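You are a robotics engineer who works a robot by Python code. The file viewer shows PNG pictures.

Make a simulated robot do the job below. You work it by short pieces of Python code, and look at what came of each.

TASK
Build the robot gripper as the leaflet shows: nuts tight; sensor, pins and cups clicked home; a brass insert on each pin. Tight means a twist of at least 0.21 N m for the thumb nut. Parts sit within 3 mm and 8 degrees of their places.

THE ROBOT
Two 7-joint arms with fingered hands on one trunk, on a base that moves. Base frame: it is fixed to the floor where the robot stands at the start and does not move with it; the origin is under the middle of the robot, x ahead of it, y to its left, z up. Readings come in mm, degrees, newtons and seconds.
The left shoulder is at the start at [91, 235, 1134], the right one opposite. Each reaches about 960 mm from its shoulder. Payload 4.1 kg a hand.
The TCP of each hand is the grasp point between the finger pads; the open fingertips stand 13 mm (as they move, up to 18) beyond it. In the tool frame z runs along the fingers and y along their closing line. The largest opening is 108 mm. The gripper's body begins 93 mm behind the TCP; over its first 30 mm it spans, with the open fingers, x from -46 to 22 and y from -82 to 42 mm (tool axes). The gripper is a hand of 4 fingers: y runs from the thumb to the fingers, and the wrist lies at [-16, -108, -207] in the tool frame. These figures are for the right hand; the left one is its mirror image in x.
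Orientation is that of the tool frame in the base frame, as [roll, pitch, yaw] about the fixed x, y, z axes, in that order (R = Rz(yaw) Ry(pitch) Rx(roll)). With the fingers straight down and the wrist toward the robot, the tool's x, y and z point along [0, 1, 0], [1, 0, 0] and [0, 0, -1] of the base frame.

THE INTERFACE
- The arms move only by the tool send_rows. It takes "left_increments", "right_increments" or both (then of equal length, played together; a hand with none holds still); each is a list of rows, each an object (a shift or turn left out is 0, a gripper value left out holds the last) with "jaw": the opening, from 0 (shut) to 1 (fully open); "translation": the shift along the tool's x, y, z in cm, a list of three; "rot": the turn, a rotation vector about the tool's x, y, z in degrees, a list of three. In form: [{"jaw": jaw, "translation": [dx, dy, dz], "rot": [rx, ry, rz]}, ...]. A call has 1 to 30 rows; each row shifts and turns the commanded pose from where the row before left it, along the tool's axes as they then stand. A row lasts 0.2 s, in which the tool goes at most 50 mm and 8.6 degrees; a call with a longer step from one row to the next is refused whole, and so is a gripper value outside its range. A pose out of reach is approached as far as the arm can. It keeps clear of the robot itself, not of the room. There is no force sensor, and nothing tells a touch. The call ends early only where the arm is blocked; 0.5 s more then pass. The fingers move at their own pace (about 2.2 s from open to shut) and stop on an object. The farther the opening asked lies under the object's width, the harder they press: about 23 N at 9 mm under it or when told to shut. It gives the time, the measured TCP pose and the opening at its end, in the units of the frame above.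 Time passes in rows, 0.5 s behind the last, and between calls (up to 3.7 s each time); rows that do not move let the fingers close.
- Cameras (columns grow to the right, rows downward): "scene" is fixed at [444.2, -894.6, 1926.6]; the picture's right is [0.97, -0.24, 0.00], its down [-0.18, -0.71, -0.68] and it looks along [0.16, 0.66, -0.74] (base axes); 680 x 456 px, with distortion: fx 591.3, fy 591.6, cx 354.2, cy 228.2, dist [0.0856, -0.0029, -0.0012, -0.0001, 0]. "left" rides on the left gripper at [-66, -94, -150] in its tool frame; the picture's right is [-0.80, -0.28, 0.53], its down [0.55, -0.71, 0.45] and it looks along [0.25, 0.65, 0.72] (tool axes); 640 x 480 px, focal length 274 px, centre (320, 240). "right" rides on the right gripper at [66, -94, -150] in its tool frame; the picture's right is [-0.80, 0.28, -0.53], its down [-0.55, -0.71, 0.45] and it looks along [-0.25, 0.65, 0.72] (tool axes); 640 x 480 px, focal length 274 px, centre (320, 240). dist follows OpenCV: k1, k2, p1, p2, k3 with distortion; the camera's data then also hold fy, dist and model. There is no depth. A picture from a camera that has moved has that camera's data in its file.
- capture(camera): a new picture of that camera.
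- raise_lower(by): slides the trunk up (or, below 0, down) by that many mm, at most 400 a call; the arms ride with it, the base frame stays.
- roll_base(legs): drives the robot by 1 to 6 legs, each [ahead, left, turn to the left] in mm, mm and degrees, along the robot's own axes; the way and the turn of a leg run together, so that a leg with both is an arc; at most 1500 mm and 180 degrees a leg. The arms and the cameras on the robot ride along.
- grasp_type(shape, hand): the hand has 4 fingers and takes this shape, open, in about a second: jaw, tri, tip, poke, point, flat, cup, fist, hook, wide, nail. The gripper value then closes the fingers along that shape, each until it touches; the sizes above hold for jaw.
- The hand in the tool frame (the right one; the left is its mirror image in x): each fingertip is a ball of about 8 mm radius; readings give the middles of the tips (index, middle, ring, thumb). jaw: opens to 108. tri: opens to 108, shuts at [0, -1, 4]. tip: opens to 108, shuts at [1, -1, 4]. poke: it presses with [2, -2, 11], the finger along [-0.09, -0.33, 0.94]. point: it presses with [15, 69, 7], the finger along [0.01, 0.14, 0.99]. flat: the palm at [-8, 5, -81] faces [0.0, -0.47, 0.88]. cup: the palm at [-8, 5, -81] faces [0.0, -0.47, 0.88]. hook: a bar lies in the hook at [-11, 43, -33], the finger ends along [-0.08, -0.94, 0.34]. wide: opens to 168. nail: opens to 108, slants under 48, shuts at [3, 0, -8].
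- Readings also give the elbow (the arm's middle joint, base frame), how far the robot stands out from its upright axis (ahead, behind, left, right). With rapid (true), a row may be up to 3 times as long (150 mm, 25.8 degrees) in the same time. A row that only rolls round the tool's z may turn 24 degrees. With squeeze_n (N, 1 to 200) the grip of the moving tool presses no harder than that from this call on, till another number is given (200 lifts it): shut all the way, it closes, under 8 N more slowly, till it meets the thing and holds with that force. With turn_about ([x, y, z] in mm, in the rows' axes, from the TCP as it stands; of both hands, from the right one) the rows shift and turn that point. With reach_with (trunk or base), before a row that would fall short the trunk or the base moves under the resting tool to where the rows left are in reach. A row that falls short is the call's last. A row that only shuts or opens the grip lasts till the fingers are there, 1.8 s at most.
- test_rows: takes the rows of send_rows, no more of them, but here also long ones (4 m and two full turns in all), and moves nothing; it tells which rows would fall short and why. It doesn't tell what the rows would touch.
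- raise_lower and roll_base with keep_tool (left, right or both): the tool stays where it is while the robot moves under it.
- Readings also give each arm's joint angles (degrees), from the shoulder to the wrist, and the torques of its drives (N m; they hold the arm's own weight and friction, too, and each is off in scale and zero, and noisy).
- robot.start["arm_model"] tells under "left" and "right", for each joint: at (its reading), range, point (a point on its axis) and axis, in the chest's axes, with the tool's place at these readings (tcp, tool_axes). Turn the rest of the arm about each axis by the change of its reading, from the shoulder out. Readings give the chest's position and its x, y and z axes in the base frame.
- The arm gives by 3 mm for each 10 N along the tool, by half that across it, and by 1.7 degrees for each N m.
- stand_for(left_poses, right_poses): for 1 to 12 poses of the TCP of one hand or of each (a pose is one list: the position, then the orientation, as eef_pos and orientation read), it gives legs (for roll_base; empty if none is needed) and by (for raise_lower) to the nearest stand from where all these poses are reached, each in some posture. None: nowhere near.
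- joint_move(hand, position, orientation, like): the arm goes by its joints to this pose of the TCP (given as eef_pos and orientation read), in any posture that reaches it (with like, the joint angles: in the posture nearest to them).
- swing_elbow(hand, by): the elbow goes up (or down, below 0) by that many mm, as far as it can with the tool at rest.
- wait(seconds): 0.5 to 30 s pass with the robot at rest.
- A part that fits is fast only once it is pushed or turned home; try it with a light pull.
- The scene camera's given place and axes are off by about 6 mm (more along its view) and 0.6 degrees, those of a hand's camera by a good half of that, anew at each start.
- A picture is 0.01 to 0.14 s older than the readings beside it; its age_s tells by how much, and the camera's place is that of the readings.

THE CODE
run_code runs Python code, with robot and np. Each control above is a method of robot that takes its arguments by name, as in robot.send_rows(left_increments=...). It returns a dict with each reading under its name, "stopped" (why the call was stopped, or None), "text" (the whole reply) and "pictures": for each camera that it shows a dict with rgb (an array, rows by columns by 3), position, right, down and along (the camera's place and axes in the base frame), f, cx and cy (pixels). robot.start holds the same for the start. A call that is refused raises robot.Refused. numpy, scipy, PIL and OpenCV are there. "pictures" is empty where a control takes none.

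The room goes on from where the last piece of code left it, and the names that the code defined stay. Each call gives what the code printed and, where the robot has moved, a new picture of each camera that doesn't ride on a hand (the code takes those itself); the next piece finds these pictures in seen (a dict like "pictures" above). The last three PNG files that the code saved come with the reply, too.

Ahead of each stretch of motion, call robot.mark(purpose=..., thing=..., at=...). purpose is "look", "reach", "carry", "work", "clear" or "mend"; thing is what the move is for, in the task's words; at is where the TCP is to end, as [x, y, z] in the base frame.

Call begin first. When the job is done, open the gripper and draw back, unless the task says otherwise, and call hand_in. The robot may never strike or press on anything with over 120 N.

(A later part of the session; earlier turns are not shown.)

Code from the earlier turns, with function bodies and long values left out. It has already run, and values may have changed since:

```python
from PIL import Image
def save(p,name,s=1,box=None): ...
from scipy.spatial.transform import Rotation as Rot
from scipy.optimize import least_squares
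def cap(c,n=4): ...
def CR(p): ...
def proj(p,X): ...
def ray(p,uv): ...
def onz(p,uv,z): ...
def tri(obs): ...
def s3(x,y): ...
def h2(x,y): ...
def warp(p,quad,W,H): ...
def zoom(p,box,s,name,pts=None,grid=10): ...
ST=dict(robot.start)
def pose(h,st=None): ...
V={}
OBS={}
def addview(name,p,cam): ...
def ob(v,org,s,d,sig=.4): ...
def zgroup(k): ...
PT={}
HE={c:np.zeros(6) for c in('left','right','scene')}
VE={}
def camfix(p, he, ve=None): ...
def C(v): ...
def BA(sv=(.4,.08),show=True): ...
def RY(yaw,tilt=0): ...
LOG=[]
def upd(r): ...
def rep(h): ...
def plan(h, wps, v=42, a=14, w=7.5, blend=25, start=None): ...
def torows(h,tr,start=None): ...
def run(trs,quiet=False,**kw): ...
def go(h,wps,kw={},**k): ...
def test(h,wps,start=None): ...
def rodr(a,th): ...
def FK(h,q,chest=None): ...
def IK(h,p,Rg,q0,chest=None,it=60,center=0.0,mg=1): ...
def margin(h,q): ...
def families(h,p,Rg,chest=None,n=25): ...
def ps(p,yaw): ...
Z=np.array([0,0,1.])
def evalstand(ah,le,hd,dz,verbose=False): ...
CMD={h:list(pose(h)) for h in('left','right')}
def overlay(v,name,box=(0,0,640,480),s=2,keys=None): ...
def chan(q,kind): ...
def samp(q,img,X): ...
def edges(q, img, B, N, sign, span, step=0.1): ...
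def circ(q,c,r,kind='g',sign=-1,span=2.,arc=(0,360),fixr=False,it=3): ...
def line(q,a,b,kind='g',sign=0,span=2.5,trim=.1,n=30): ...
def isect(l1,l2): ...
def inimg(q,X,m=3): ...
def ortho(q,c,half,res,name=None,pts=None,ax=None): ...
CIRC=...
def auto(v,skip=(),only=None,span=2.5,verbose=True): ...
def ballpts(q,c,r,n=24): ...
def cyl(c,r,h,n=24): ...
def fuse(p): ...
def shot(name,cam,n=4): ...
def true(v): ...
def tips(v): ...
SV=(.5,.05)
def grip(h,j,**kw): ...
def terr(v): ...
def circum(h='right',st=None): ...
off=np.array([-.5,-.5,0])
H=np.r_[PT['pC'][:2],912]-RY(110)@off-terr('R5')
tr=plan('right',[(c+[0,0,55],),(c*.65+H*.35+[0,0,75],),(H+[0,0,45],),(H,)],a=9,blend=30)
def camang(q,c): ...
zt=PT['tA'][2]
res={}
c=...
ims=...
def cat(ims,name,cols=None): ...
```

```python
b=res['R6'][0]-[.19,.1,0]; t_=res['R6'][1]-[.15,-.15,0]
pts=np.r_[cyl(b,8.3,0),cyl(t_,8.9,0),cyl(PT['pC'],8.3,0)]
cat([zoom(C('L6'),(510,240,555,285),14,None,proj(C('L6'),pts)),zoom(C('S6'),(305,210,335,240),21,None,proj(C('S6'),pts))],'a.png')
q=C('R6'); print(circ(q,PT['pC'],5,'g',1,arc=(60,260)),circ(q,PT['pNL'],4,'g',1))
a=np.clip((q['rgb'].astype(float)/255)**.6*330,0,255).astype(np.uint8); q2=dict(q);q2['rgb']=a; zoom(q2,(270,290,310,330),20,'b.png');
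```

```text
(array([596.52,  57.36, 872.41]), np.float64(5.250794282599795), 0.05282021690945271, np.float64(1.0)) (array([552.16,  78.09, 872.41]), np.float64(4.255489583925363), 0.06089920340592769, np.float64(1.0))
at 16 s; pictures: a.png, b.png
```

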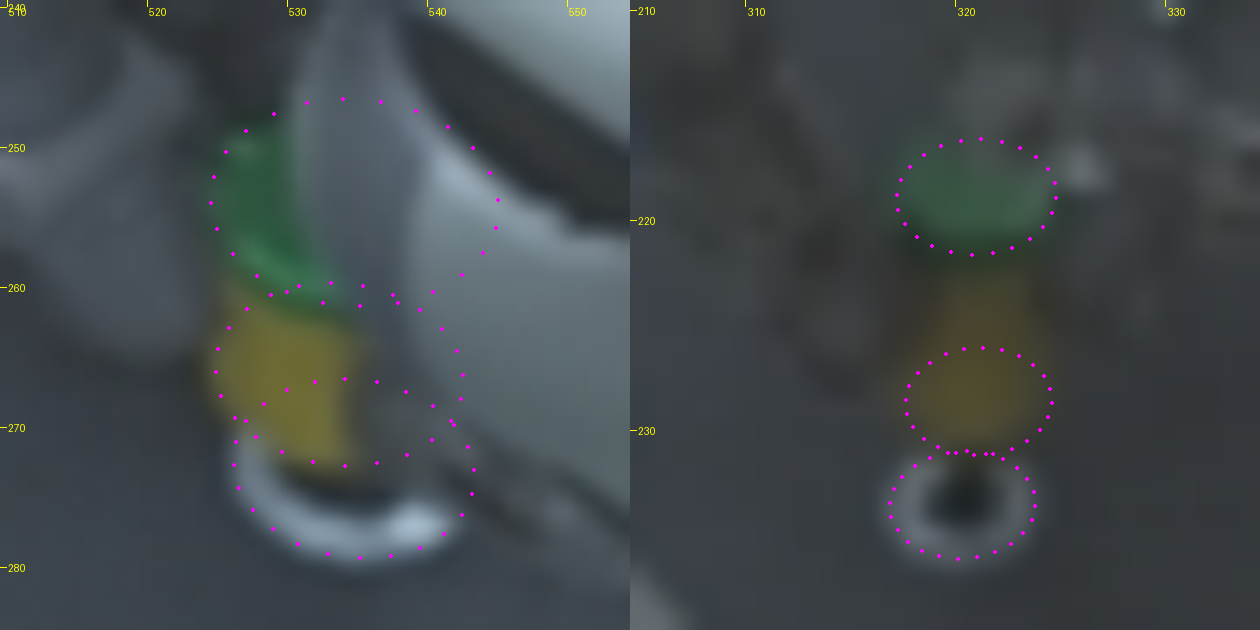

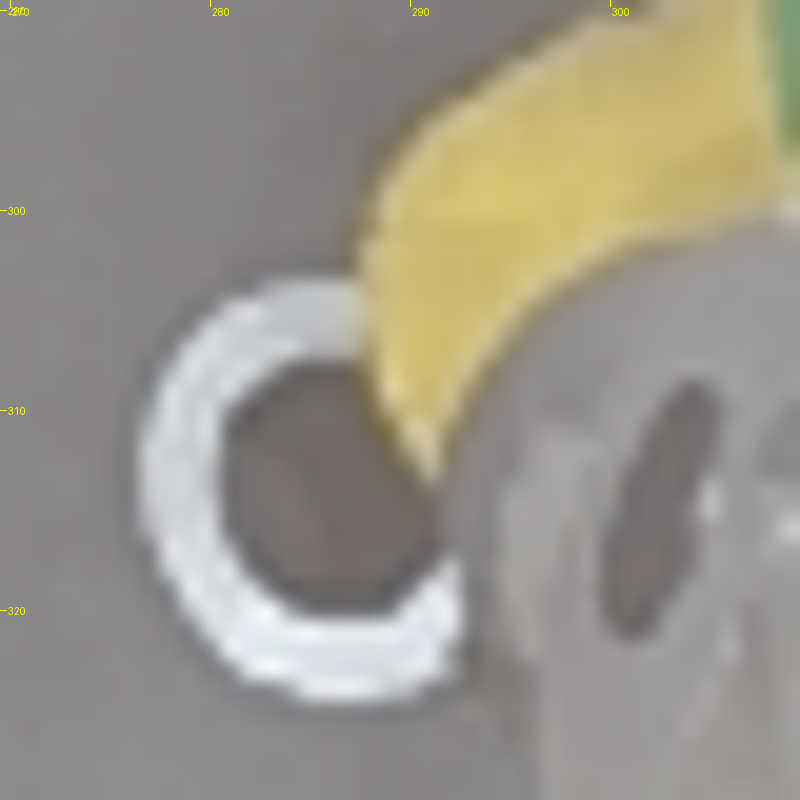

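```python
def PnP(v,keys=None):
    # refine only this view's pose error against the fixed points
    o=[(PT[k],uv,s) for (vv,k),(uv,s) in OBS.items() if vv==v and k in PT and (keys is None or k in keys)]
    X=np.array([a[0] for a in o]);uv=np.array([a[1] for a in o]);sg=np.array([a[2] for a in o]); p=V[v]
    def f(x): return np.r_[((proj(camfix(p,HE[p['cam']],x),X)-uv)/sg[:,None]).ravel(),x/np.repeat((1.5,.15),3)]
    s=least_squares(f,np.zeros(6),loss='soft_l1',f_scale=1.5); VE[v]=s.x
    e=proj(C(v),X)-uv
    return len(o),round(float(np.sqrt((e**2).mean())),2)
def drop(v):
    for k in [k for k in OBS if k[0]==v]: OBS.pop(k)
PLATEK=['pC','pFL','pFR','pNL','pNR','nL1','pbFI','pbFO','pbNO','pbNI','pcFL','pcNL','poFI','poNI','poFO','poNO','pcNR','pcFR']
def locate(v,keys=None,skip=(),verbose=True):
    for sp in(3.5,1.8):
        drop(v); auto(v,only=keys,skip=skip,span=sp,verbose=False); r=PnP(v)
    if verbose: print(v,'located',r,[k for vv,k in OBS if vv==v],'true-cmd',terr(v),np.degrees(Rot.from_matrix(true(v)[1]@V[v]['cmd'][1].T).as_rotvec()))
def align(h,v,pt,axis,goal,gaxis=(0,0,1),frac=1.):
    # command that takes the held point pt (world, in view v) to goal and its axis upright
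    t,Rt=true(v); c,Rc=V[v]['cmd']; ax=np.array(axis,float)/np.linalg.norm(axis); w_=np.cross(ax,gaxis)
    D=Rot.from_rotvec(w_*frac).as_matrix(); tn=np.array(goal)+D@(t-pt)
    return c+(tn-t),D@Rc
zp=PT['pC'][2]
c,Rc=align('right','R6',b,t_-b,PT['pC']+[0.1,0,7.5])
held=dict(b=true('R6')[1].T@(b-true('R6')[0]),t=true('R6')[1].T@(t_-true('R6')[0]))
go('right',[(np.r_[c[:2],c[2]+3],Rc),(c,Rc)],a=4)
def senspose(v):
    q=C(v); t,Rt=true(v); b=t+Rt@held['b'];c=t+Rt@held['t'];a=camang(q,c)
    fb=circ(q,b,8.3,'or',-1,arc=(a-85,a+15),fixr=True);ft=circ(q,c,8.9,'green',-1,arc=(a-230,a-90),fixr=True)
    B=fb[0]-[.19,.1,0];T=ft[0]-[.15,-.15,0]; print('bot-socket',B-PT['pC'],'top-socket',T-PT['pC'],'slip',B-b,T-c); 
    zoom(q,(265,265,345,335),10,'a.png',proj(q,np.r_[cyl(B,8.3,0),cyl(T,8.9,0)])); return B,T
shot('R7','right'); locate('R7',PLATEK,skip=('pC','pFR','poFI','poNI','poFO','pcFR')); B,T=senspose('R7')
```

```text
right t 17.8 pos [591.5  58.6 903.6] ori [178.9, 0.9, 110.2] w 10.3 err [-1.61  1.42  1.15] [0.13 0.19 0.21]
R7 located (10, 0.15) ['pFL', 'pNL', 'pNR', 'nL1', 'poNO', 'pbFI', 'pbFO', 'pbNO', 'pbNI', 'pcFL'] true-cmd [0.37 0.24 0.31] [0.2  0.24 0.04]
bot-socket [-0.67 -0.05  7.92] top-socket [ 0.25  0.06 41.77] slip [-0.46 -0.39  0.  ] [ 0.26 -0.17  0.  ]
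at 18 s; pictures: scene, a.png
```

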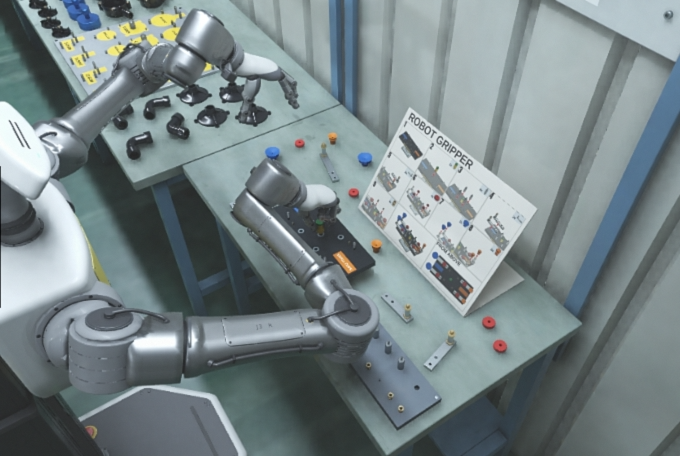

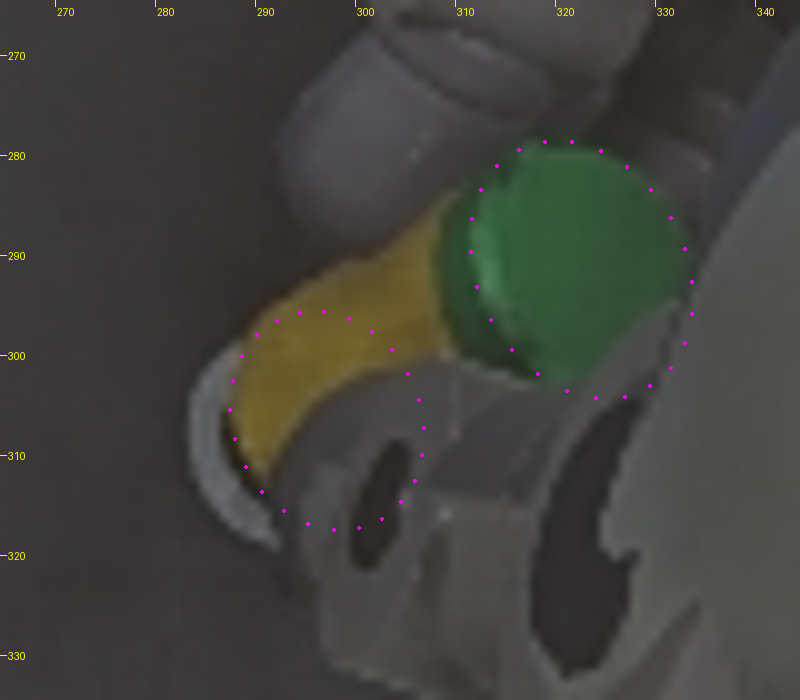

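```python
robot.mark(purpose='work',thing='sensor',at=[594,57,893])
c=CMD['right'][0]
go('right',[(c+[.3,0,-10.5],)],v=3,a=3)
shot('R8','right'); locate('R8',PLATEK,skip=('pC','pFR','poFI','poNI','poFO','pcFR')); B,T=senspose('R8'); print(ST['right_joint torques'],LOG[-2]['right_joint torques'])
```

```text
right t 19.1 pos [593.5  57.2 894.6] ori [178.8, 0.9, 110.2] w 10.2 err [0.09 0.02 2.65] [0.16 0.1  0.21]
R8 located (10, 0.15) ['pFL', 'pNL', 'pNR', 'nL1', 'poNO', 'pbFI', 'pbFO', 'pbNO', 'pbNI', 'pcFL'] true-cmd [ 0.26 -0.16  1.38] [0.25 0.12 0.05]
bot-socket [ 0.3   0.13 -1.5 ] top-socket [ 0.75 -0.36 32.35] slip [0.27 0.17 0.  ] [ 0.58 -0.19  0.  ]
[19.05, 2.67, 7.31, 1.61, -0.54, 0.21, 0.17] [21.9, 3.76, 9.33, 1.5, -1.44, 0.05, 0.13]
at 19 s; pictures: scene, a.png
```

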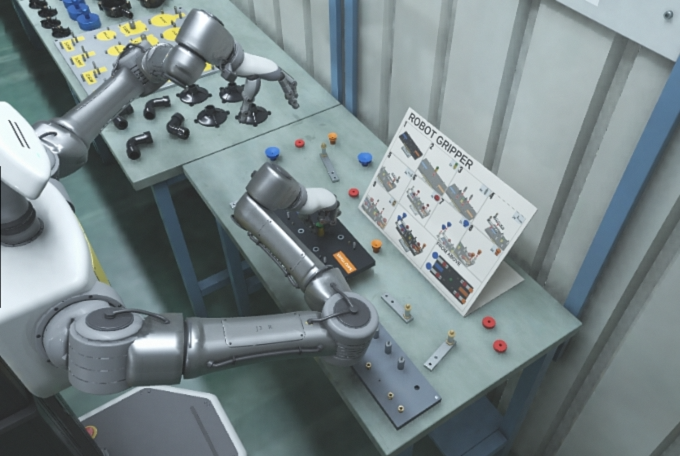

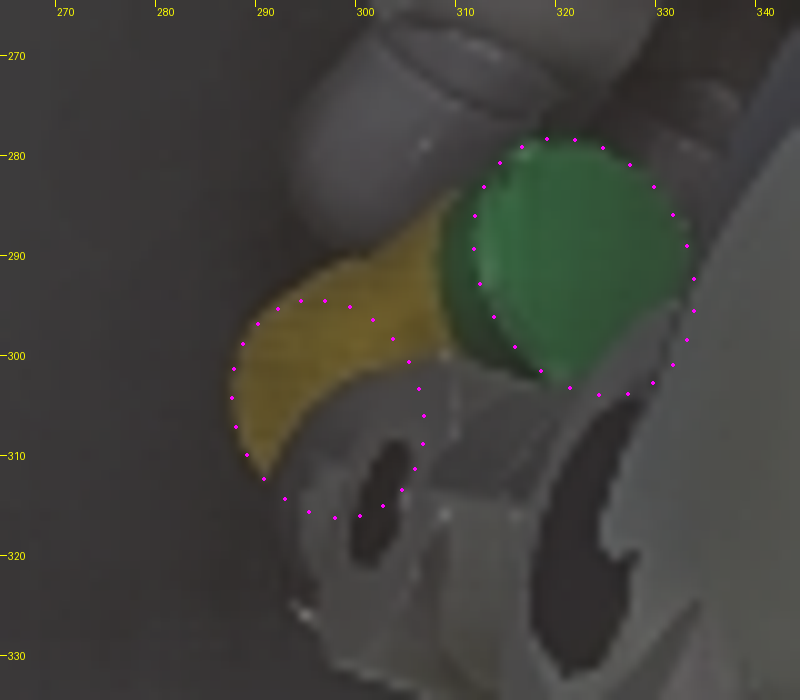

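```python
c=CMD['right'][0]
go('right',[(c+[0,0,-5],)],v=3,a=3)
shot('R9','right'); locate('R9',PLATEK,skip=('pC','pFR','poFI','poNI','poFO','pcFR')); B,T=senspose('R9'); print(ST['right_joint torques'],ST['right_fingertips'])
```

```text
right t 20.2 pos [592.9  57.3 892.8] ori [178.6, 1.3, 109.9] w 10.5 err [-0.51  0.12  5.85] [-0.15 -0.22 -0.08]
R9 located (10, 0.16) ['pFL', 'pNL', 'pNR', 'nL1', 'poNO', 'pbFI', 'pbFO', 'pbNO', 'pbNI', 'pcFL'] true-cmd [ 0.95 -0.33  4.95] [-0.07 -0.34 -0.13]
bot-socket [ 1.1  -0.11 -2.91] top-socket [ 1.6  -0.39 30.93] slip [0.19 0.24 0.  ] [ 0.83 -0.1   0.  ]
[15.85, 2.04, 4.33, 1.42, 0.96, 0.41, 0.13] [[9.9, 8.2, 3.8], [-9.1, 12.3, 2.5], [-26.9, -4.9, -70.7], [-0.4, -13.1, 1.4]]
at 20 s; pictures: scene, a.png
```

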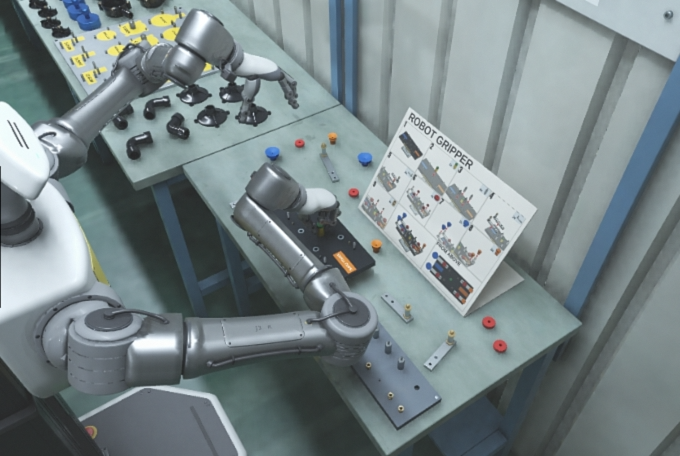

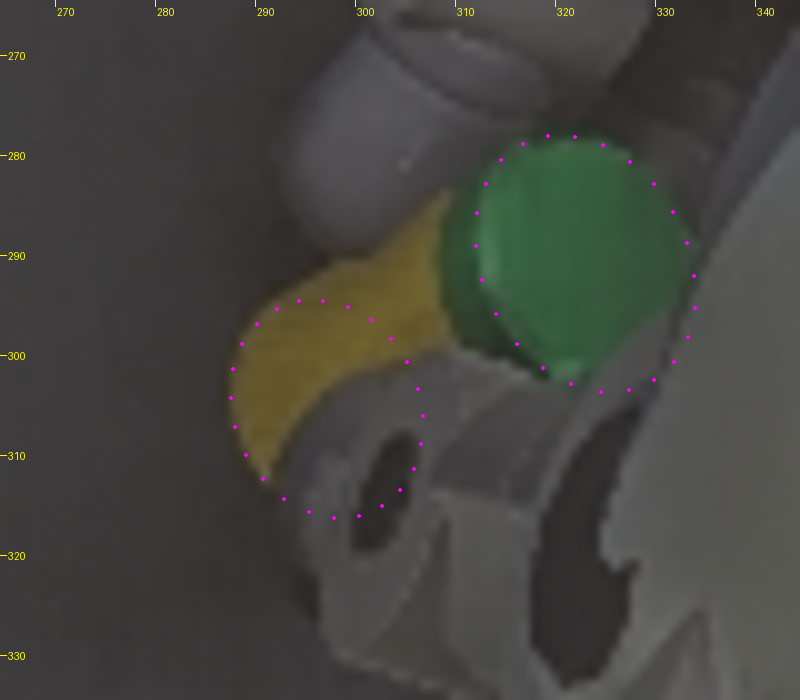

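```python
c=CMD['right'][0]
go('right',[(np.r_[c[:2],896.0],)],v=4,a=4)
shot('R10','right'); locate('R10',PLATEK,skip=('pC','pFR','poFI','poNI','poFO','pcFR')); B,T=senspose('R10'); print(ST['right_joint torques'],ST['right_fingertips'])
def seat(v,X,S):
    # height at which the ray through X meets the upright axis through S
    q=C(v); d=X-q['position']; s=((S-q['position'])[:2]@d[:2])/(d[:2]@d[:2]); Y=q['position']+s*d; return Y-S
print(seat('R10',B,PT['pC']),seat('R10',T,PT['pC']))
```

```text
right t 21.3 pos [593.1  56.4 893.6] ori [178.8, 1.3, 110.0] w 8.7 err [-0.31 -0.78 -2.4 ] [-0.22 -0.04  0.01]
R10 located (11, 0.2) ['pFL', 'pNL', 'pNR', 'nL1', 'poNO', 'pbFI', 'pbFO', 'pbNO', 'pbNI', 'pcFL', 'pcNR'] true-cmd [ 0.93  0.01 -2.61] [-0.28  0.08 -0.08]
bot-socket [ 0.29  0.17 -1.45] top-socket [ 0.43  0.17 32.4 ] slip [-0.43  0.26  0.  ] [-0.39  0.07  0.  ]
[25.9, 3.35, 12.07, 2.23, -2.32, 0.13, 0.24] [[8.9, 9.3, 4.1], [-8.1, 12.4, 3.8], [-26.9, -4.9, -70.7], [-0.5, -13.3, 1.6]]
[ 0.06  0.23 -1.1 ] [ 0.07  0.27 32.85]
at 21 s; pictures: scene, a.png
```

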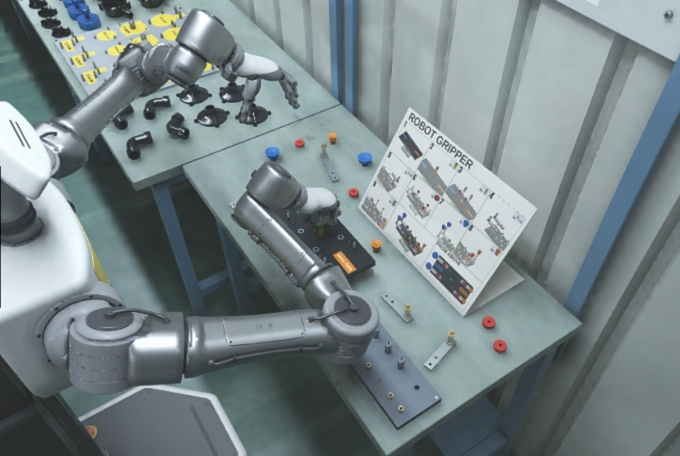

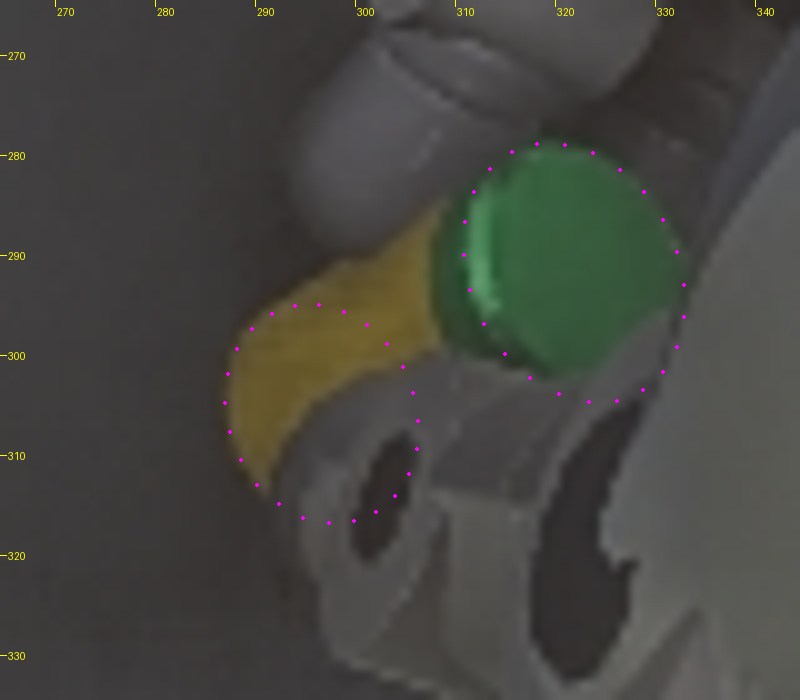

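```python
print(held)
robot.mark(purpose='clear',thing='sensor',at=[594,57,945])
grip('right',.30)
G=np.r_[PT['pin4'][:2],PT['tA'][2]+20.5]-RY(110)@[-.5,2,0]
robot.mark(purpose='reach',thing='pin',at=G.round().tolist())
c=CMD['right'][0]
go('right',[(c+[0,0,50],None),(G*.7+c*.3+[0,0,70],RY(110)),(G+[0,0,65],),(G+[0,0,28]-[.6,-.5,.8],)],blend=30)
TRAYK=['i1','i2','i3','i4','pin1','pin2','pin3','pin4','nR1','nR2']
shot('R11','right'); auto('R11',only=TRAYK); overlay('R11','a.png',(0,100,440,480),3)
```

```text
{'b': array([-0.42,  2.37, 22.49]), 't': array([ -1.07,   3.17, -11.34])}
grip 30.8 [[9.1, 24.1, 3.4], [-9.4, 23.8, 5.2], [-27.4, -7.2, -60.5], [-2.2, -24.1, 3.4]]
right t 26.9 pos [ 688.3 -299.7  865.6] ori [179.9, 0.0, 110.1] w 30.8 err [-0.79  1.85  0.42] [ 0.03 -0.09  0.1 ]
R11 i1 r3.1 d[-1.3  1. ]; i2 r3.1 d[-1.2  1.2]; i3 r3.1 d[-1.3  1.3]; i4 r3.1 d[-1.3  1.4]; nR1 r2.8 d[-1.6  1.3]; pin3 r6.1 d[-1.3  1.1]
at 27 s; pictures: scene, a.png
```

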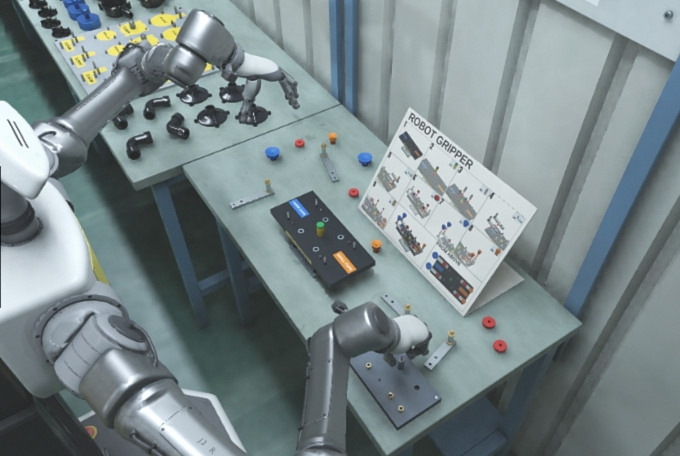

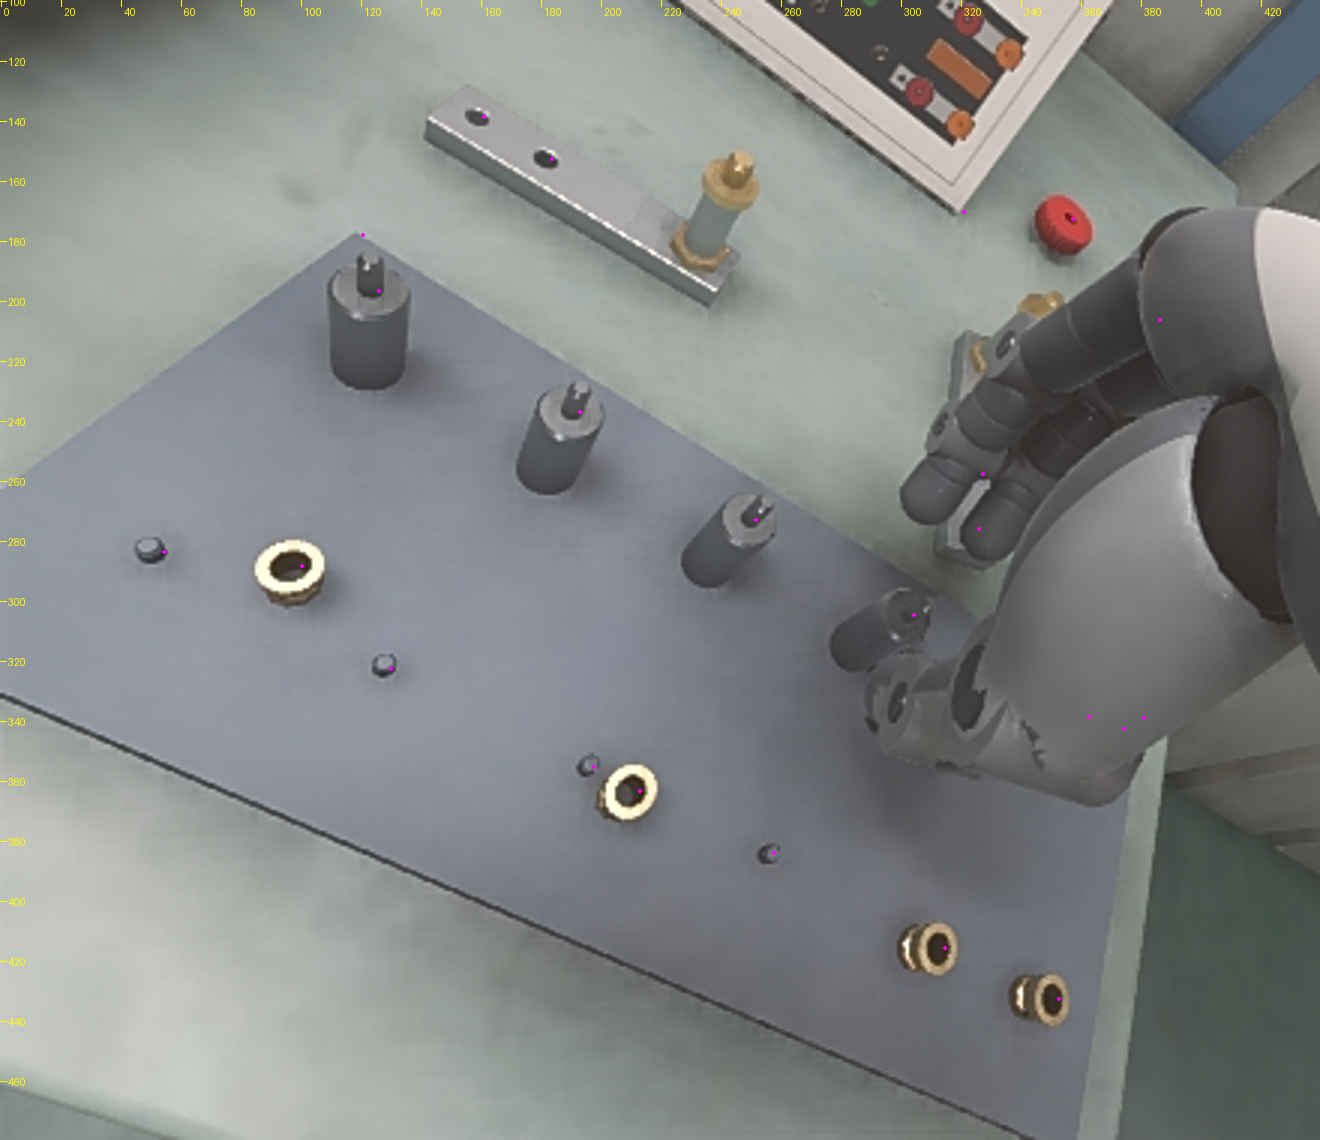

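```python
import inspect
PRI={'left':(np.zeros(6),np.array([2.5,2.5,4,.4,.4,.4])),'right':(np.array([-2.9,1.3,0,0,0,0]),np.array([.5,.6,4,.4,.4,.4]))}
def BA(sv=(.6,.05),show=True,views=None):
    from scipy.sparse import lil_matrix
    O={k:o for k,o in OBS.items() if views is None or k[0] in views}
    names=sorted({k for v,k in O}); groups=sorted({zgroup(k) for k in names})
    gv={g:{v for v,k in O if zgroup(k)==g} for g in groups}
    names=[k for k in names if len(gv[zgroup(k)])>1]; groups=sorted({zgroup(k) for k in names})
    hv=[v for v in V if V[v]['cam']!='scene' and any(vv==v and k in names for vv,k in O)]
    for k in names:
        if k not in PT:
            o=[(C(v),uv) for (v,kk),(uv,s) in O.items() if kk==k]
            PT[k]=tri(o)[0] if len(o)>1 else onz(o[0][0],o[0][1],815)
    x0=np.concatenate([HE['left'],HE['right'],HE['scene']]+[VE.get(v,np.zeros(6)) for v in hv]+[PT[k][:2] for k in names]+[[np.mean([PT[k][2] for k in names if zgroup(k)==g]) for g in groups]])
    n1=18+6*len(hv); n2=n1+2*len(names); gi=np.array([groups.index(zgroup(k)) for k in names])
    byv={}
    for (v,k),(uv,s) in O.items():
        if k in names: byv.setdefault(v,[]).append((names.index(k),uv,s))
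    byv={v:(np.array([a[0] for a in l]),np.array([a[1] for a in l]),np.array([a[2] for a in l])) for v,l in byv.items()}
    ci=dict(left=0,right=6,scene=12); N=len(x0)
    m0=np.zeros(N);s0=np.full(N,1e3); m0[n1:]=x0[n1:]
    for c in PRI: m0[ci[c]:ci[c]+6]=PRI[c][0]; s0[ci[c]:ci[c]+6]=PRI[c][1]
    s0[12:18]=[6,6,6,.6,.6,.6]; s0[18:n1]=np.tile(np.repeat(sv,3),len(hv))
    x=x0.copy()
    for it in range(8):
        A=np.diag(1/s0**2); g=(m0-x)/s0**2; X=np.c_[x[n1:n2].reshape(-1,2),x[n2:][gi]]
        for v,(ii,uv,s) in byv.items():
            idx=list(range(ci[V[v]['cam']],ci[V[v]['cam']]+6))+(list(range(18+6*hv.index(v),24+6*hv.index(v))) if v in hv else [])
            cf=lambda y:camfix(V[v],y[:6],y[6:] if len(y)>6 else None)
            y=x[idx]; q=cf(y); p0=proj(q,X[ii]); J=np.zeros((len(ii),2,N))
            for a,j in enumerate(idx):
                d=y.copy(); d[a]+=1e-4; J[:,:,j]=(proj(cf(d),X[ii])-p0)/1e-4
            for a in range(3):
                D=(proj(q,X[ii]+1e-4*np.eye(3)[a])-p0)/1e-4; col=n1+2*ii+a if a<2 else n2+gi[ii]
                J[np.arange(len(ii)),:,col]=D
            e=(uv-p0)/s[:,None]; w=1/np.sqrt(1+e*e/4); J=(J/s[:,None,None]).reshape(-1,N); w=w.ravel()
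            A+=J.T@(J*w[:,None]); g+=J.T@(w*e.ravel())
        dx=np.linalg.solve(A,g); x+=dx
        if np.abs(dx).max()<.005: break
    for c in ci: HE[c]=x[ci[c]:ci[c]+6].copy()
    for i,v in enumerate(hv): VE[v]=x[18+6*i:24+6*i].copy()
    X=np.c_[x[n1:n2].reshape(-1,2),x[n2:][gi]]
    for k,xx in zip(names,X): PT[k]=xx
    sd=np.sqrt(np.diag(np.linalg.inv(A)))
    if show:
        for c in ci: print(c,HE[c],'sd',sd[ci[c]:ci[c]+6])
        for v,(ii,uv,sg) in byv.items():
            e=proj(C(v),X[ii])-uv; bad=[(names[i],np.round(a,1).tolist()) for i,a in zip(ii,e) if np.abs(a).max()>1]
            if bad or (v in VE and np.abs(VE[v][:3]).max()>1.2): print(v,VE.get(v),bad,end='; ')
        print(); print({g:round(float(x[n2+i]),1) for i,g in enumerate(groups)})
BA()
print(terr('R11'),PT['pin4'])
G=np.r_[PT['pin4'][:2],PT['tA'][2]+20.5]-RY(110)@[-1,1.2,0]
print(G-true('R11')[0])
go('right',[(np.r_[(G-terr('R11'))[:2],CMD['right'][0][2]-10],),(G-terr('R11'),)],a=10)
shot('R12','right'); locate('R12',TRAYK,skip=('pin4','nR2'))
grip('right',0); print(circum())
shot('R13','right'); locate('R13',TRAYK,skip=('pin4','nR2'))
hp=PT['pin4'][2]-PT['tA'][2]
cat([zoom(C(v),(275,265,345,335),9,None,proj(C(v),cyl(PT['pin4'],6.8,hp))) for v in('R12','R13')],'a.png')
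```

```text
left [-1.94 -1.73  7.01  0.31  0.04 -0.08] sd [0.86 0.88 2.63 0.08 0.11 0.08]
right [-2.82  1.78 -6.77  0.28  0.11 -0.03] sd [0.47 0.55 2.58 0.07 0.06 0.05]
scene [-1.01  3.95 -0.71 -0.25  0.1   0.54] sd [2.76 1.72 3.37 0.11 0.11 0.09]
S0 None [('tC', [-0.0, -1.0])]; 
{'arm': 812.5, 'bc': 826.2, 'dot': 818.6, 'ins': 830.4, 'lfBR': 807.1, 'nut': 818.0, 'oc': 824.3, 'pin': 848.8, 'plate': 872.5, 'sens': 851.0, 'tS': 817.6, 'tray': 817.3}
[0.43 0.5  0.1 ] [ 690.33 -303.    848.81]
[ -0.65  -1.42 -27.44]
right t 27.8 pos [ 688.5 -302.9  838.5] ori [179.9, 0.0, 110.1] w 30.8 err [0.07 0.07 0.76] [ 0.03 -0.09  0.1 ]
R12 located (6, 0.06) ['i1', 'i2', 'i3', 'i4', 'nR1', 'pin3'] true-cmd [ 0.13 -0.22  0.37] [-0.03 -0.11  0.16]
grip 5.4 [[8.8, 8.4, 3.7], [-11.9, 6.9, 4.0], [-27.1, -7.1, -64.9], [0.9, -8.4, 1.9]]
(array([-1.2 ,  2.85]), np.float64(11.440556641976276))
R13 located (6, 0.05) ['i1', 'i2', 'i3', 'i4', 'nR1', 'pin1'] true-cmd [ 0.25 -0.31  0.37] [-0.03 -0.17  0.13]
at 30 s; pictures: scene, a.png
```

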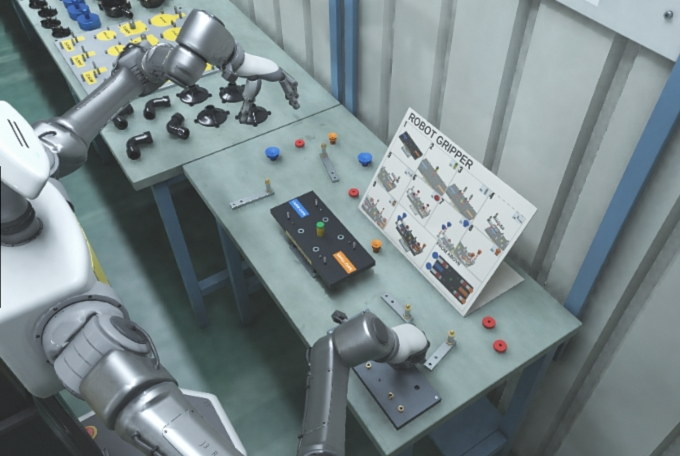

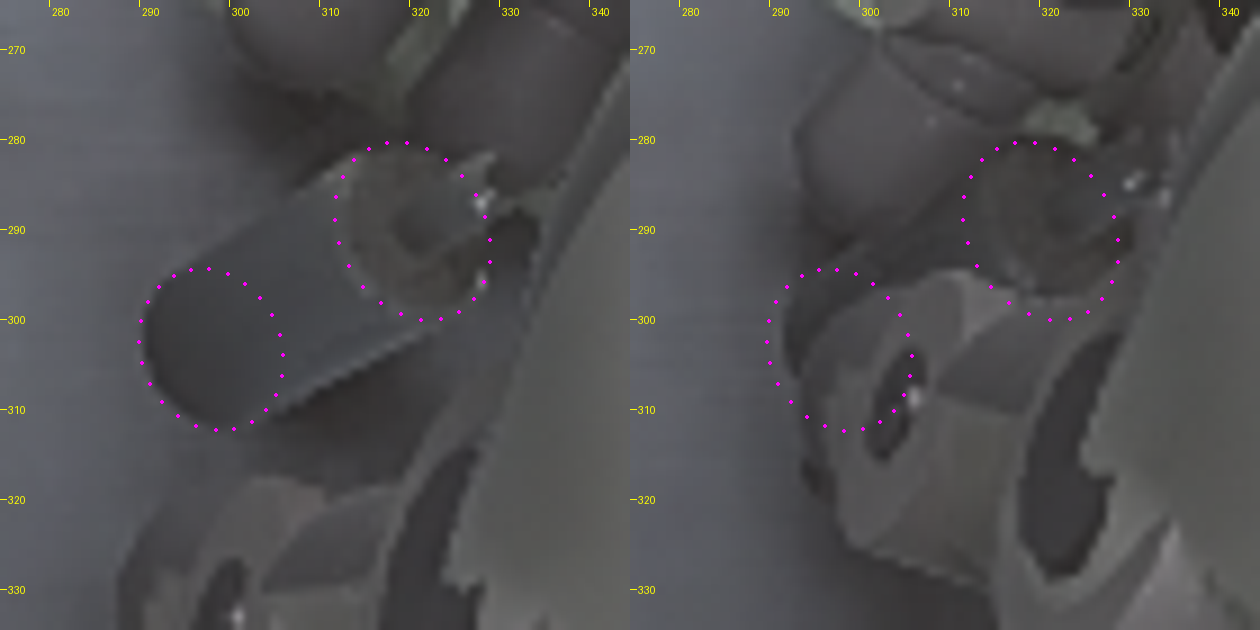

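```python
robot.mark(purpose='carry',thing='pin',at=[616,101,893])
go('right',[(CMD['right'][0]+[0,0,22],)],v=9,a=8)
print(circum(),ST['right_fingertips'])
shot('R14','right',10); locate('R14',TRAYK,skip=('pin4','nR2'))
def enh(q,box,lo=1,hi=97):
    x0,y0,x1,y1=box; a=q['rgb'].astype(float); l,h=np.percentile(a[y0:y1,x0:x1],[lo,hi]); q=dict(q); q['rgb']=(np.clip((a-l)/(h-l),0,1)**.75*255).astype(np.uint8); return q
def tohand(v,X): t,Rt=true(v); return (np.asarray(X)-t)@Rt
def toworld(v,X): t,Rt=true(v); return t+np.asarray(X)@Rt.T
hb=tohand('R12',PT['pin4']-[0,0,hp]); print(hb)
box=(280,270,340,325)
cat([zoom(enh(C(v),box),box,11,None) for v in('R13','R14')],'a.png')
```

```text
right t 30.8 pos [ 688.8 -303.2  860.8] ori [179.9, 0.0, 110.1] w 3.2 err [ 0.37 -0.23  1.06] [ 0.03 -0.09  0.1 ]
(array([-1.15,  4.94]), np.float64(11.770489860179023)) [[10.4, 7.2, 3.1], [-12.2, 9.0, 4.8], [-26.8, -4.2, -70.8], [2.0, -6.4, 1.0]]
R14 located (6, 0.03) ['i1', 'i2', 'i3', 'i4', 'nR1', 'pin2'] true-cmd [0.47 0.06 0.39] [-0.   -0.11  0.15]
[-0.41  1.68 20.77]
at 31 s; pictures: scene, a.png
```

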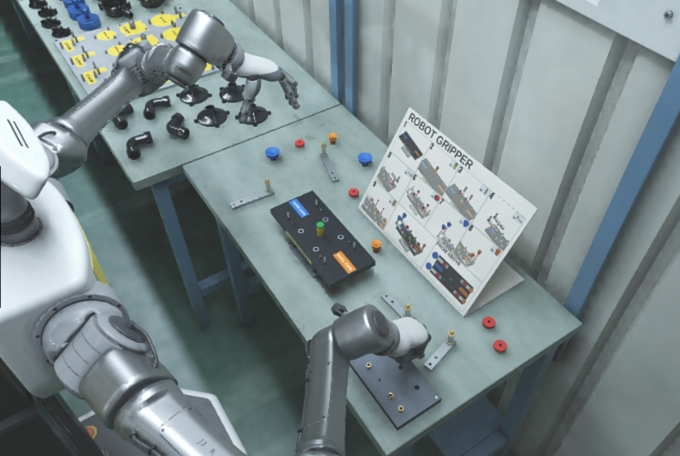

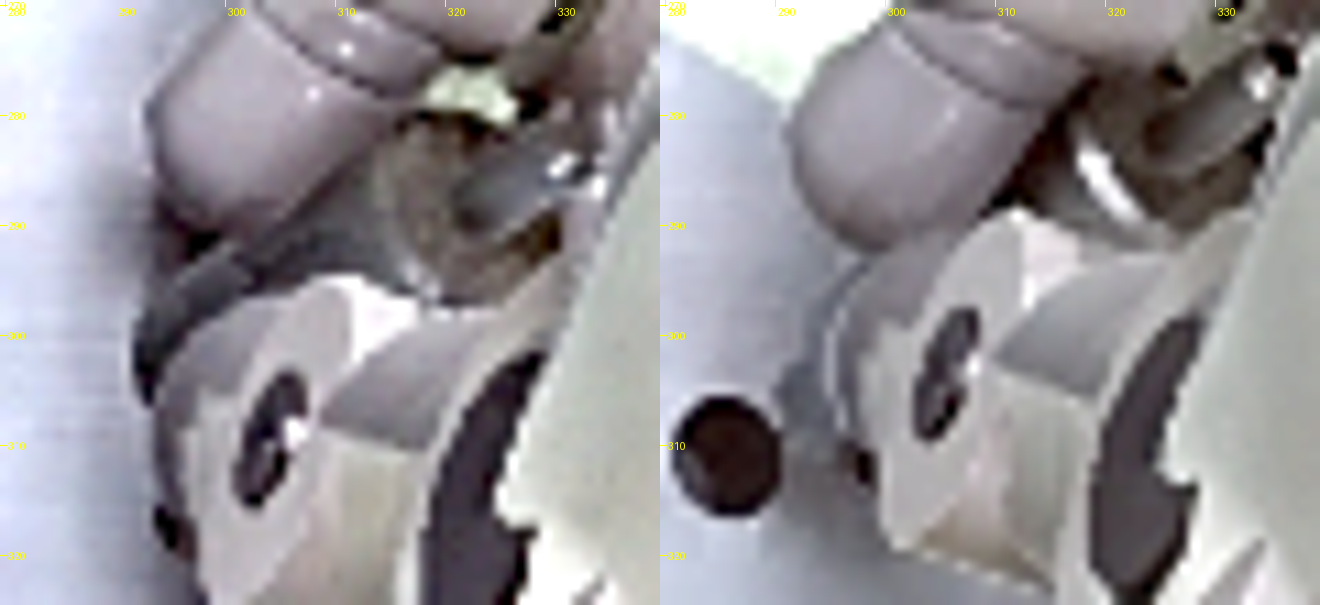

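```python
shot('R15','right',10); locate('R15',TRAYK,skip=('pin4','nR2'))
print(np.abs(V['R15']['rgb'][270:325,280:340].astype(float)-V['R14']['rgb'][270:325,280:340]).mean())
box=(280,262,345,325)
cat([zoom(enh(C(v),box,1,90),box,10,None) for v in('R12','R15')],'a.png')
shot('S15','scene',10); u=proj(C('S15'),true('R15')[0]); box=(u[0]-25,u[1]-25,u[0]+25,u[1]+25); box=[int(x) for x in box]; zoom(enh(C('S15'),box),box,16,'b.png');
```

```text
R15 located (7, 0.05) ['i1', 'i2', 'i3', 'i4', 'nR1', 'pin2', 'pin3'] true-cmd [0.48 0.09 0.37] [-0.02 -0.11  0.15]
0.38616161616161615
at 31 s; pictures: a.png, b.png
```

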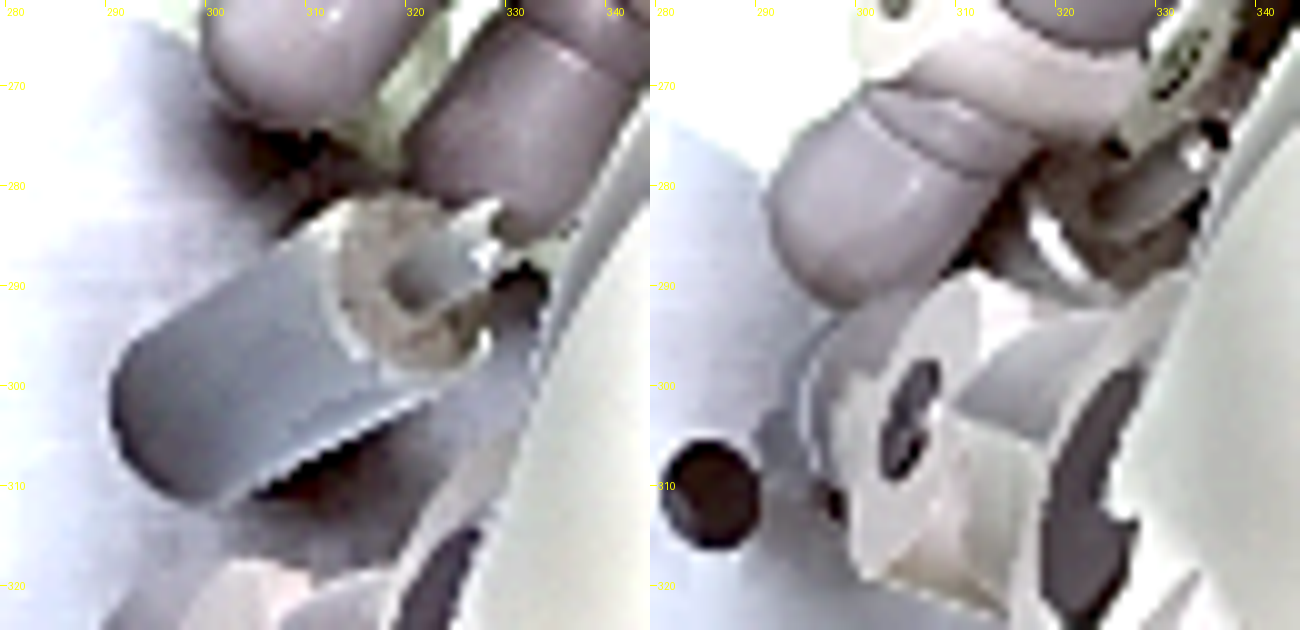

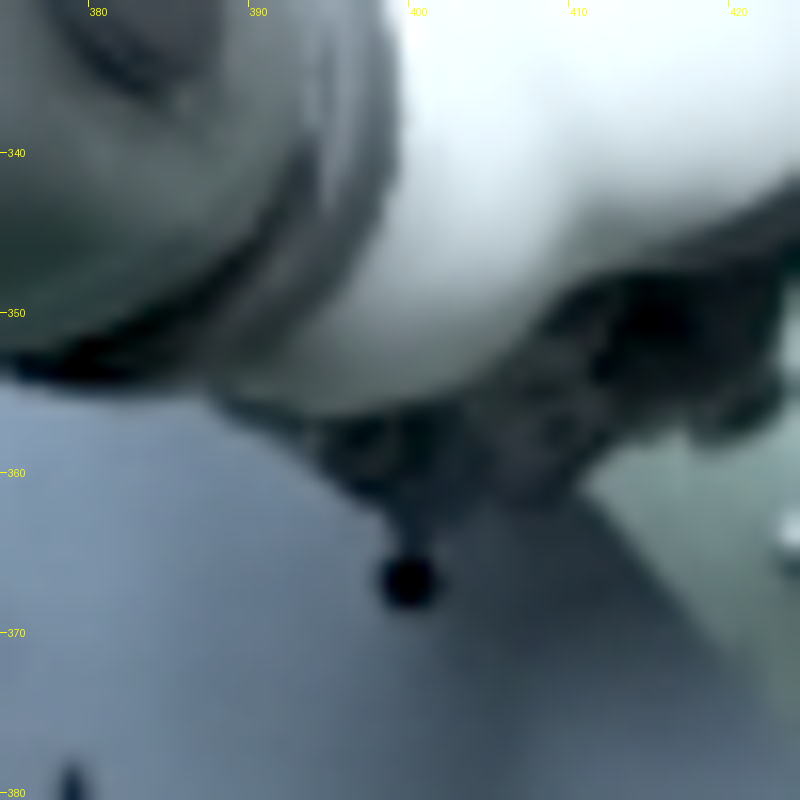

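```python
q=C('R15')
box=(284,288,312,320); box2=(310,266,342,298)
cat([zoom(enh(q,box,8,92),box,22,None,grid=5),zoom(enh(q,box2,1,92),box2,22,None,grid=5)],'a.png')
def pinpts(B,ax,L=31.5,Ls=8,n=28):
    ax=np.array(ax,float)/np.linalg.norm(ax); a=np.cross(ax,[0,1,0.]);a/=np.linalg.norm(a);b=np.cross(ax,a); th=np.linspace(0,2*np.pi,n,endpoint=False); ring=np.cos(th)[:,None]*a+np.sin(th)[:,None]*b
    return np.r_[B+6.75*ring,B+ax*L+6.75*ring,B-ax*Ls+4*ring[::2],B+ax*L+2*ring[::4],B+ax*(L+8)+2*ring[::4]]
box=(100,175,205,270); q=C('R11'); zoom(enh(q,box),box,11,'b.png',proj(q,np.r_[pinpts(PT['pin1']-[0,0,hp],Z),pinpts(PT['pin2']-[0,0,hp],Z)]));
```

```text
at 31 s; pictures: a.png, b.png
```

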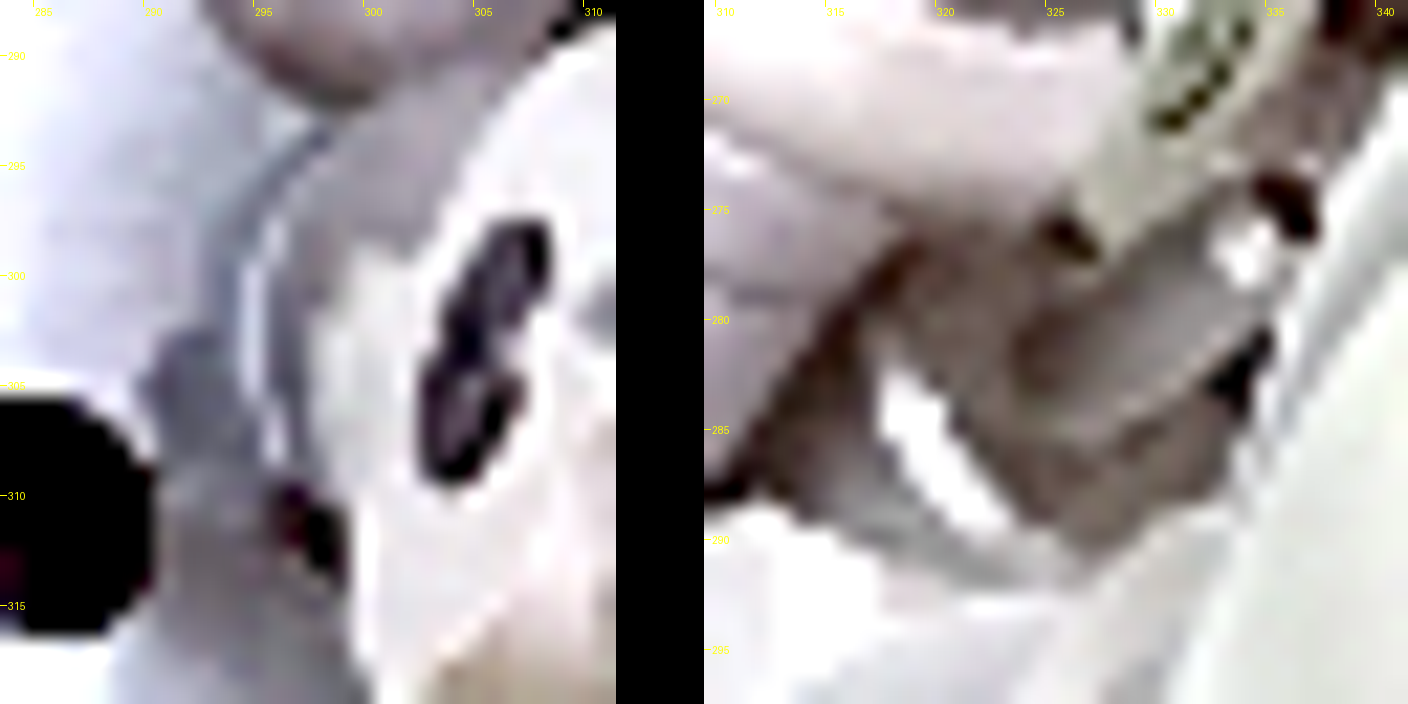

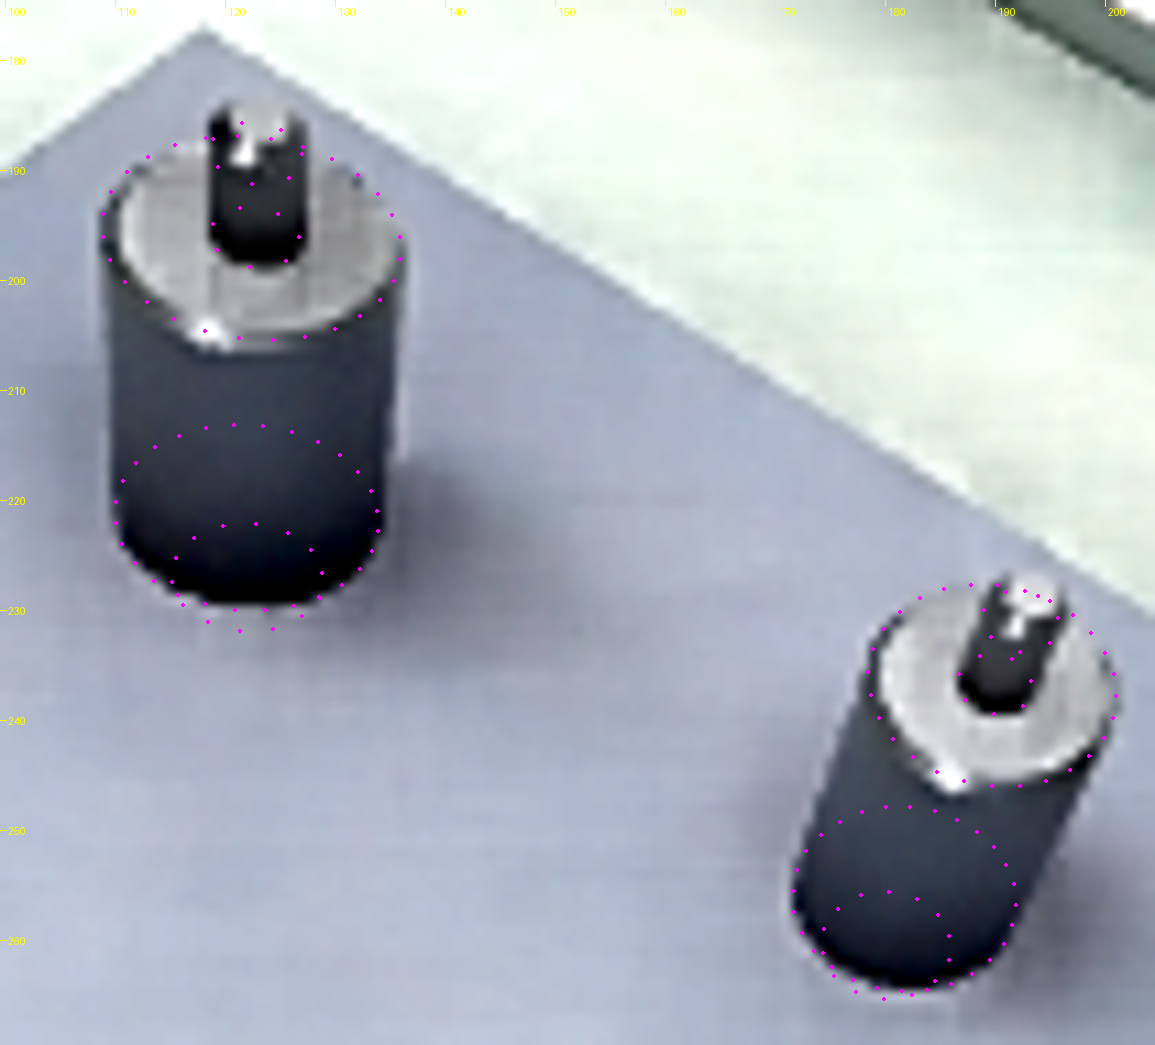

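```python
def ringd(q,c,ax,r,uv):
    d=ray(q,uv); s=((c-q['position'])@ax)/(d@ax); return np.linalg.norm(q['position']+s*d-c)-r
def axd(q,c,ax,r,uv):
    d=ray(q,uv); n=np.cross(d,ax); n/=np.linalg.norm(n); return abs((c-q['position'])@n)-r
def fitpin(v,E,cc,Ls=None,z0=None,extra=None):
    q=C(v); t,Rt=true(v)
    def un(x):
        a=np.array([x[3],x[4],-1.]);a/=np.linalg.norm(a); return x[:3],a
    def f(x):
        b,a=un(x); B=t+Rt@b; A=Rt@a; r=[]
        r+=[ringd(q,B+.7*A,A,6.85,u)/.3 for u in E.get('bot',[])]+[axd(q,B,A,6.85,u)/.3 for u in E.get('side',[])]
        r+=[ringd(q,B+hp*A,A,6.5,u)/.3 for u in E.get('top',[])]+[ringd(q,B+hp*A,A,2.3,u)/.4 for u in E.get('tipb',[])]
        r+=[ringd(q,B-x[5]*A,A,3.8,u)/.4 for u in E.get('shank',[])]
        for u in E.get('tipe',[]): r+=list((proj(q,B+(hp+10)*A)-u)/1.)
        m=b+a*(3-b[2])/a[2]; r+=list((m[:2]-cc)/.6)+[(x[2]-z0[0])/z0[1],(x[5]-Ls[0])/Ls[1],x[3]/.3,x[4]/.3]
        if extra: r+=extra(B,A,x[5])
        return np.array(r)
    s=least_squares(f,[0,2,z0[0],0,0,Ls[0]]); b,a=un(s.x); sd=np.sqrt(np.diag(np.linalg.inv(s.jac.T@s.jac)))
    print('bottom',b,'tilt',np.degrees(a[:2]),'Ls',round(s.x[5],1),'sd',sd,'res',s.fun.round(1)); return b,a,s.x[5]
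E=dict(bot=[(292.8,299.5),(292.7,301.8),(293.7,297)],side=[(296,294.2),(297.8,292.8)],top=[(318.3,283.5),(320,286.7),(322.5,289.2),(326,291.3),(316.8,279.5)],tipb=[(323.5,282),(325,285),(324.5,279.5)],tipe=[(335.7,275.5)],shank=[(289.9,305),(290.6,303),(290.4,307.5)])
b,a,Ls=fitpin('R15',E,circum()[0],Ls=(8,2),z0=(20.8,2.5))
B=toworld('R15',b);A=true('R15')[1]@a
box=(280,262,345,325); sb=(385,345,415,375)
cat([zoom(enh(C('R15'),box,1,90),box,10,None,proj(C('R15'),pinpts(B,A,Ls=Ls))),zoom(enh(C('S15'),sb),sb,21,None,proj(C('S15'),np.r_[pinpts(B,A,Ls=Ls),cyl(PT['pin4']-[0,0,hp],4.3,0)]))],'a.png')
```

```text
bottom [-2.39  4.88 21.82] tilt [ 7.53 -2.8 ] Ls 13.8 sd [0.32 0.54 0.9  0.01 0.01 1.07] res [ -0.1   0.4  -0.8  -1.2  -1.8 -12.6 -15.2  -8.9   0.4  -3.7  10.    9.5  14.9   1.3   1.7   0.3 -12.    6.2   2.1  -1.7   0.4   2.9   0.4  -0.2]
at 31 s; pictures: a.png
```

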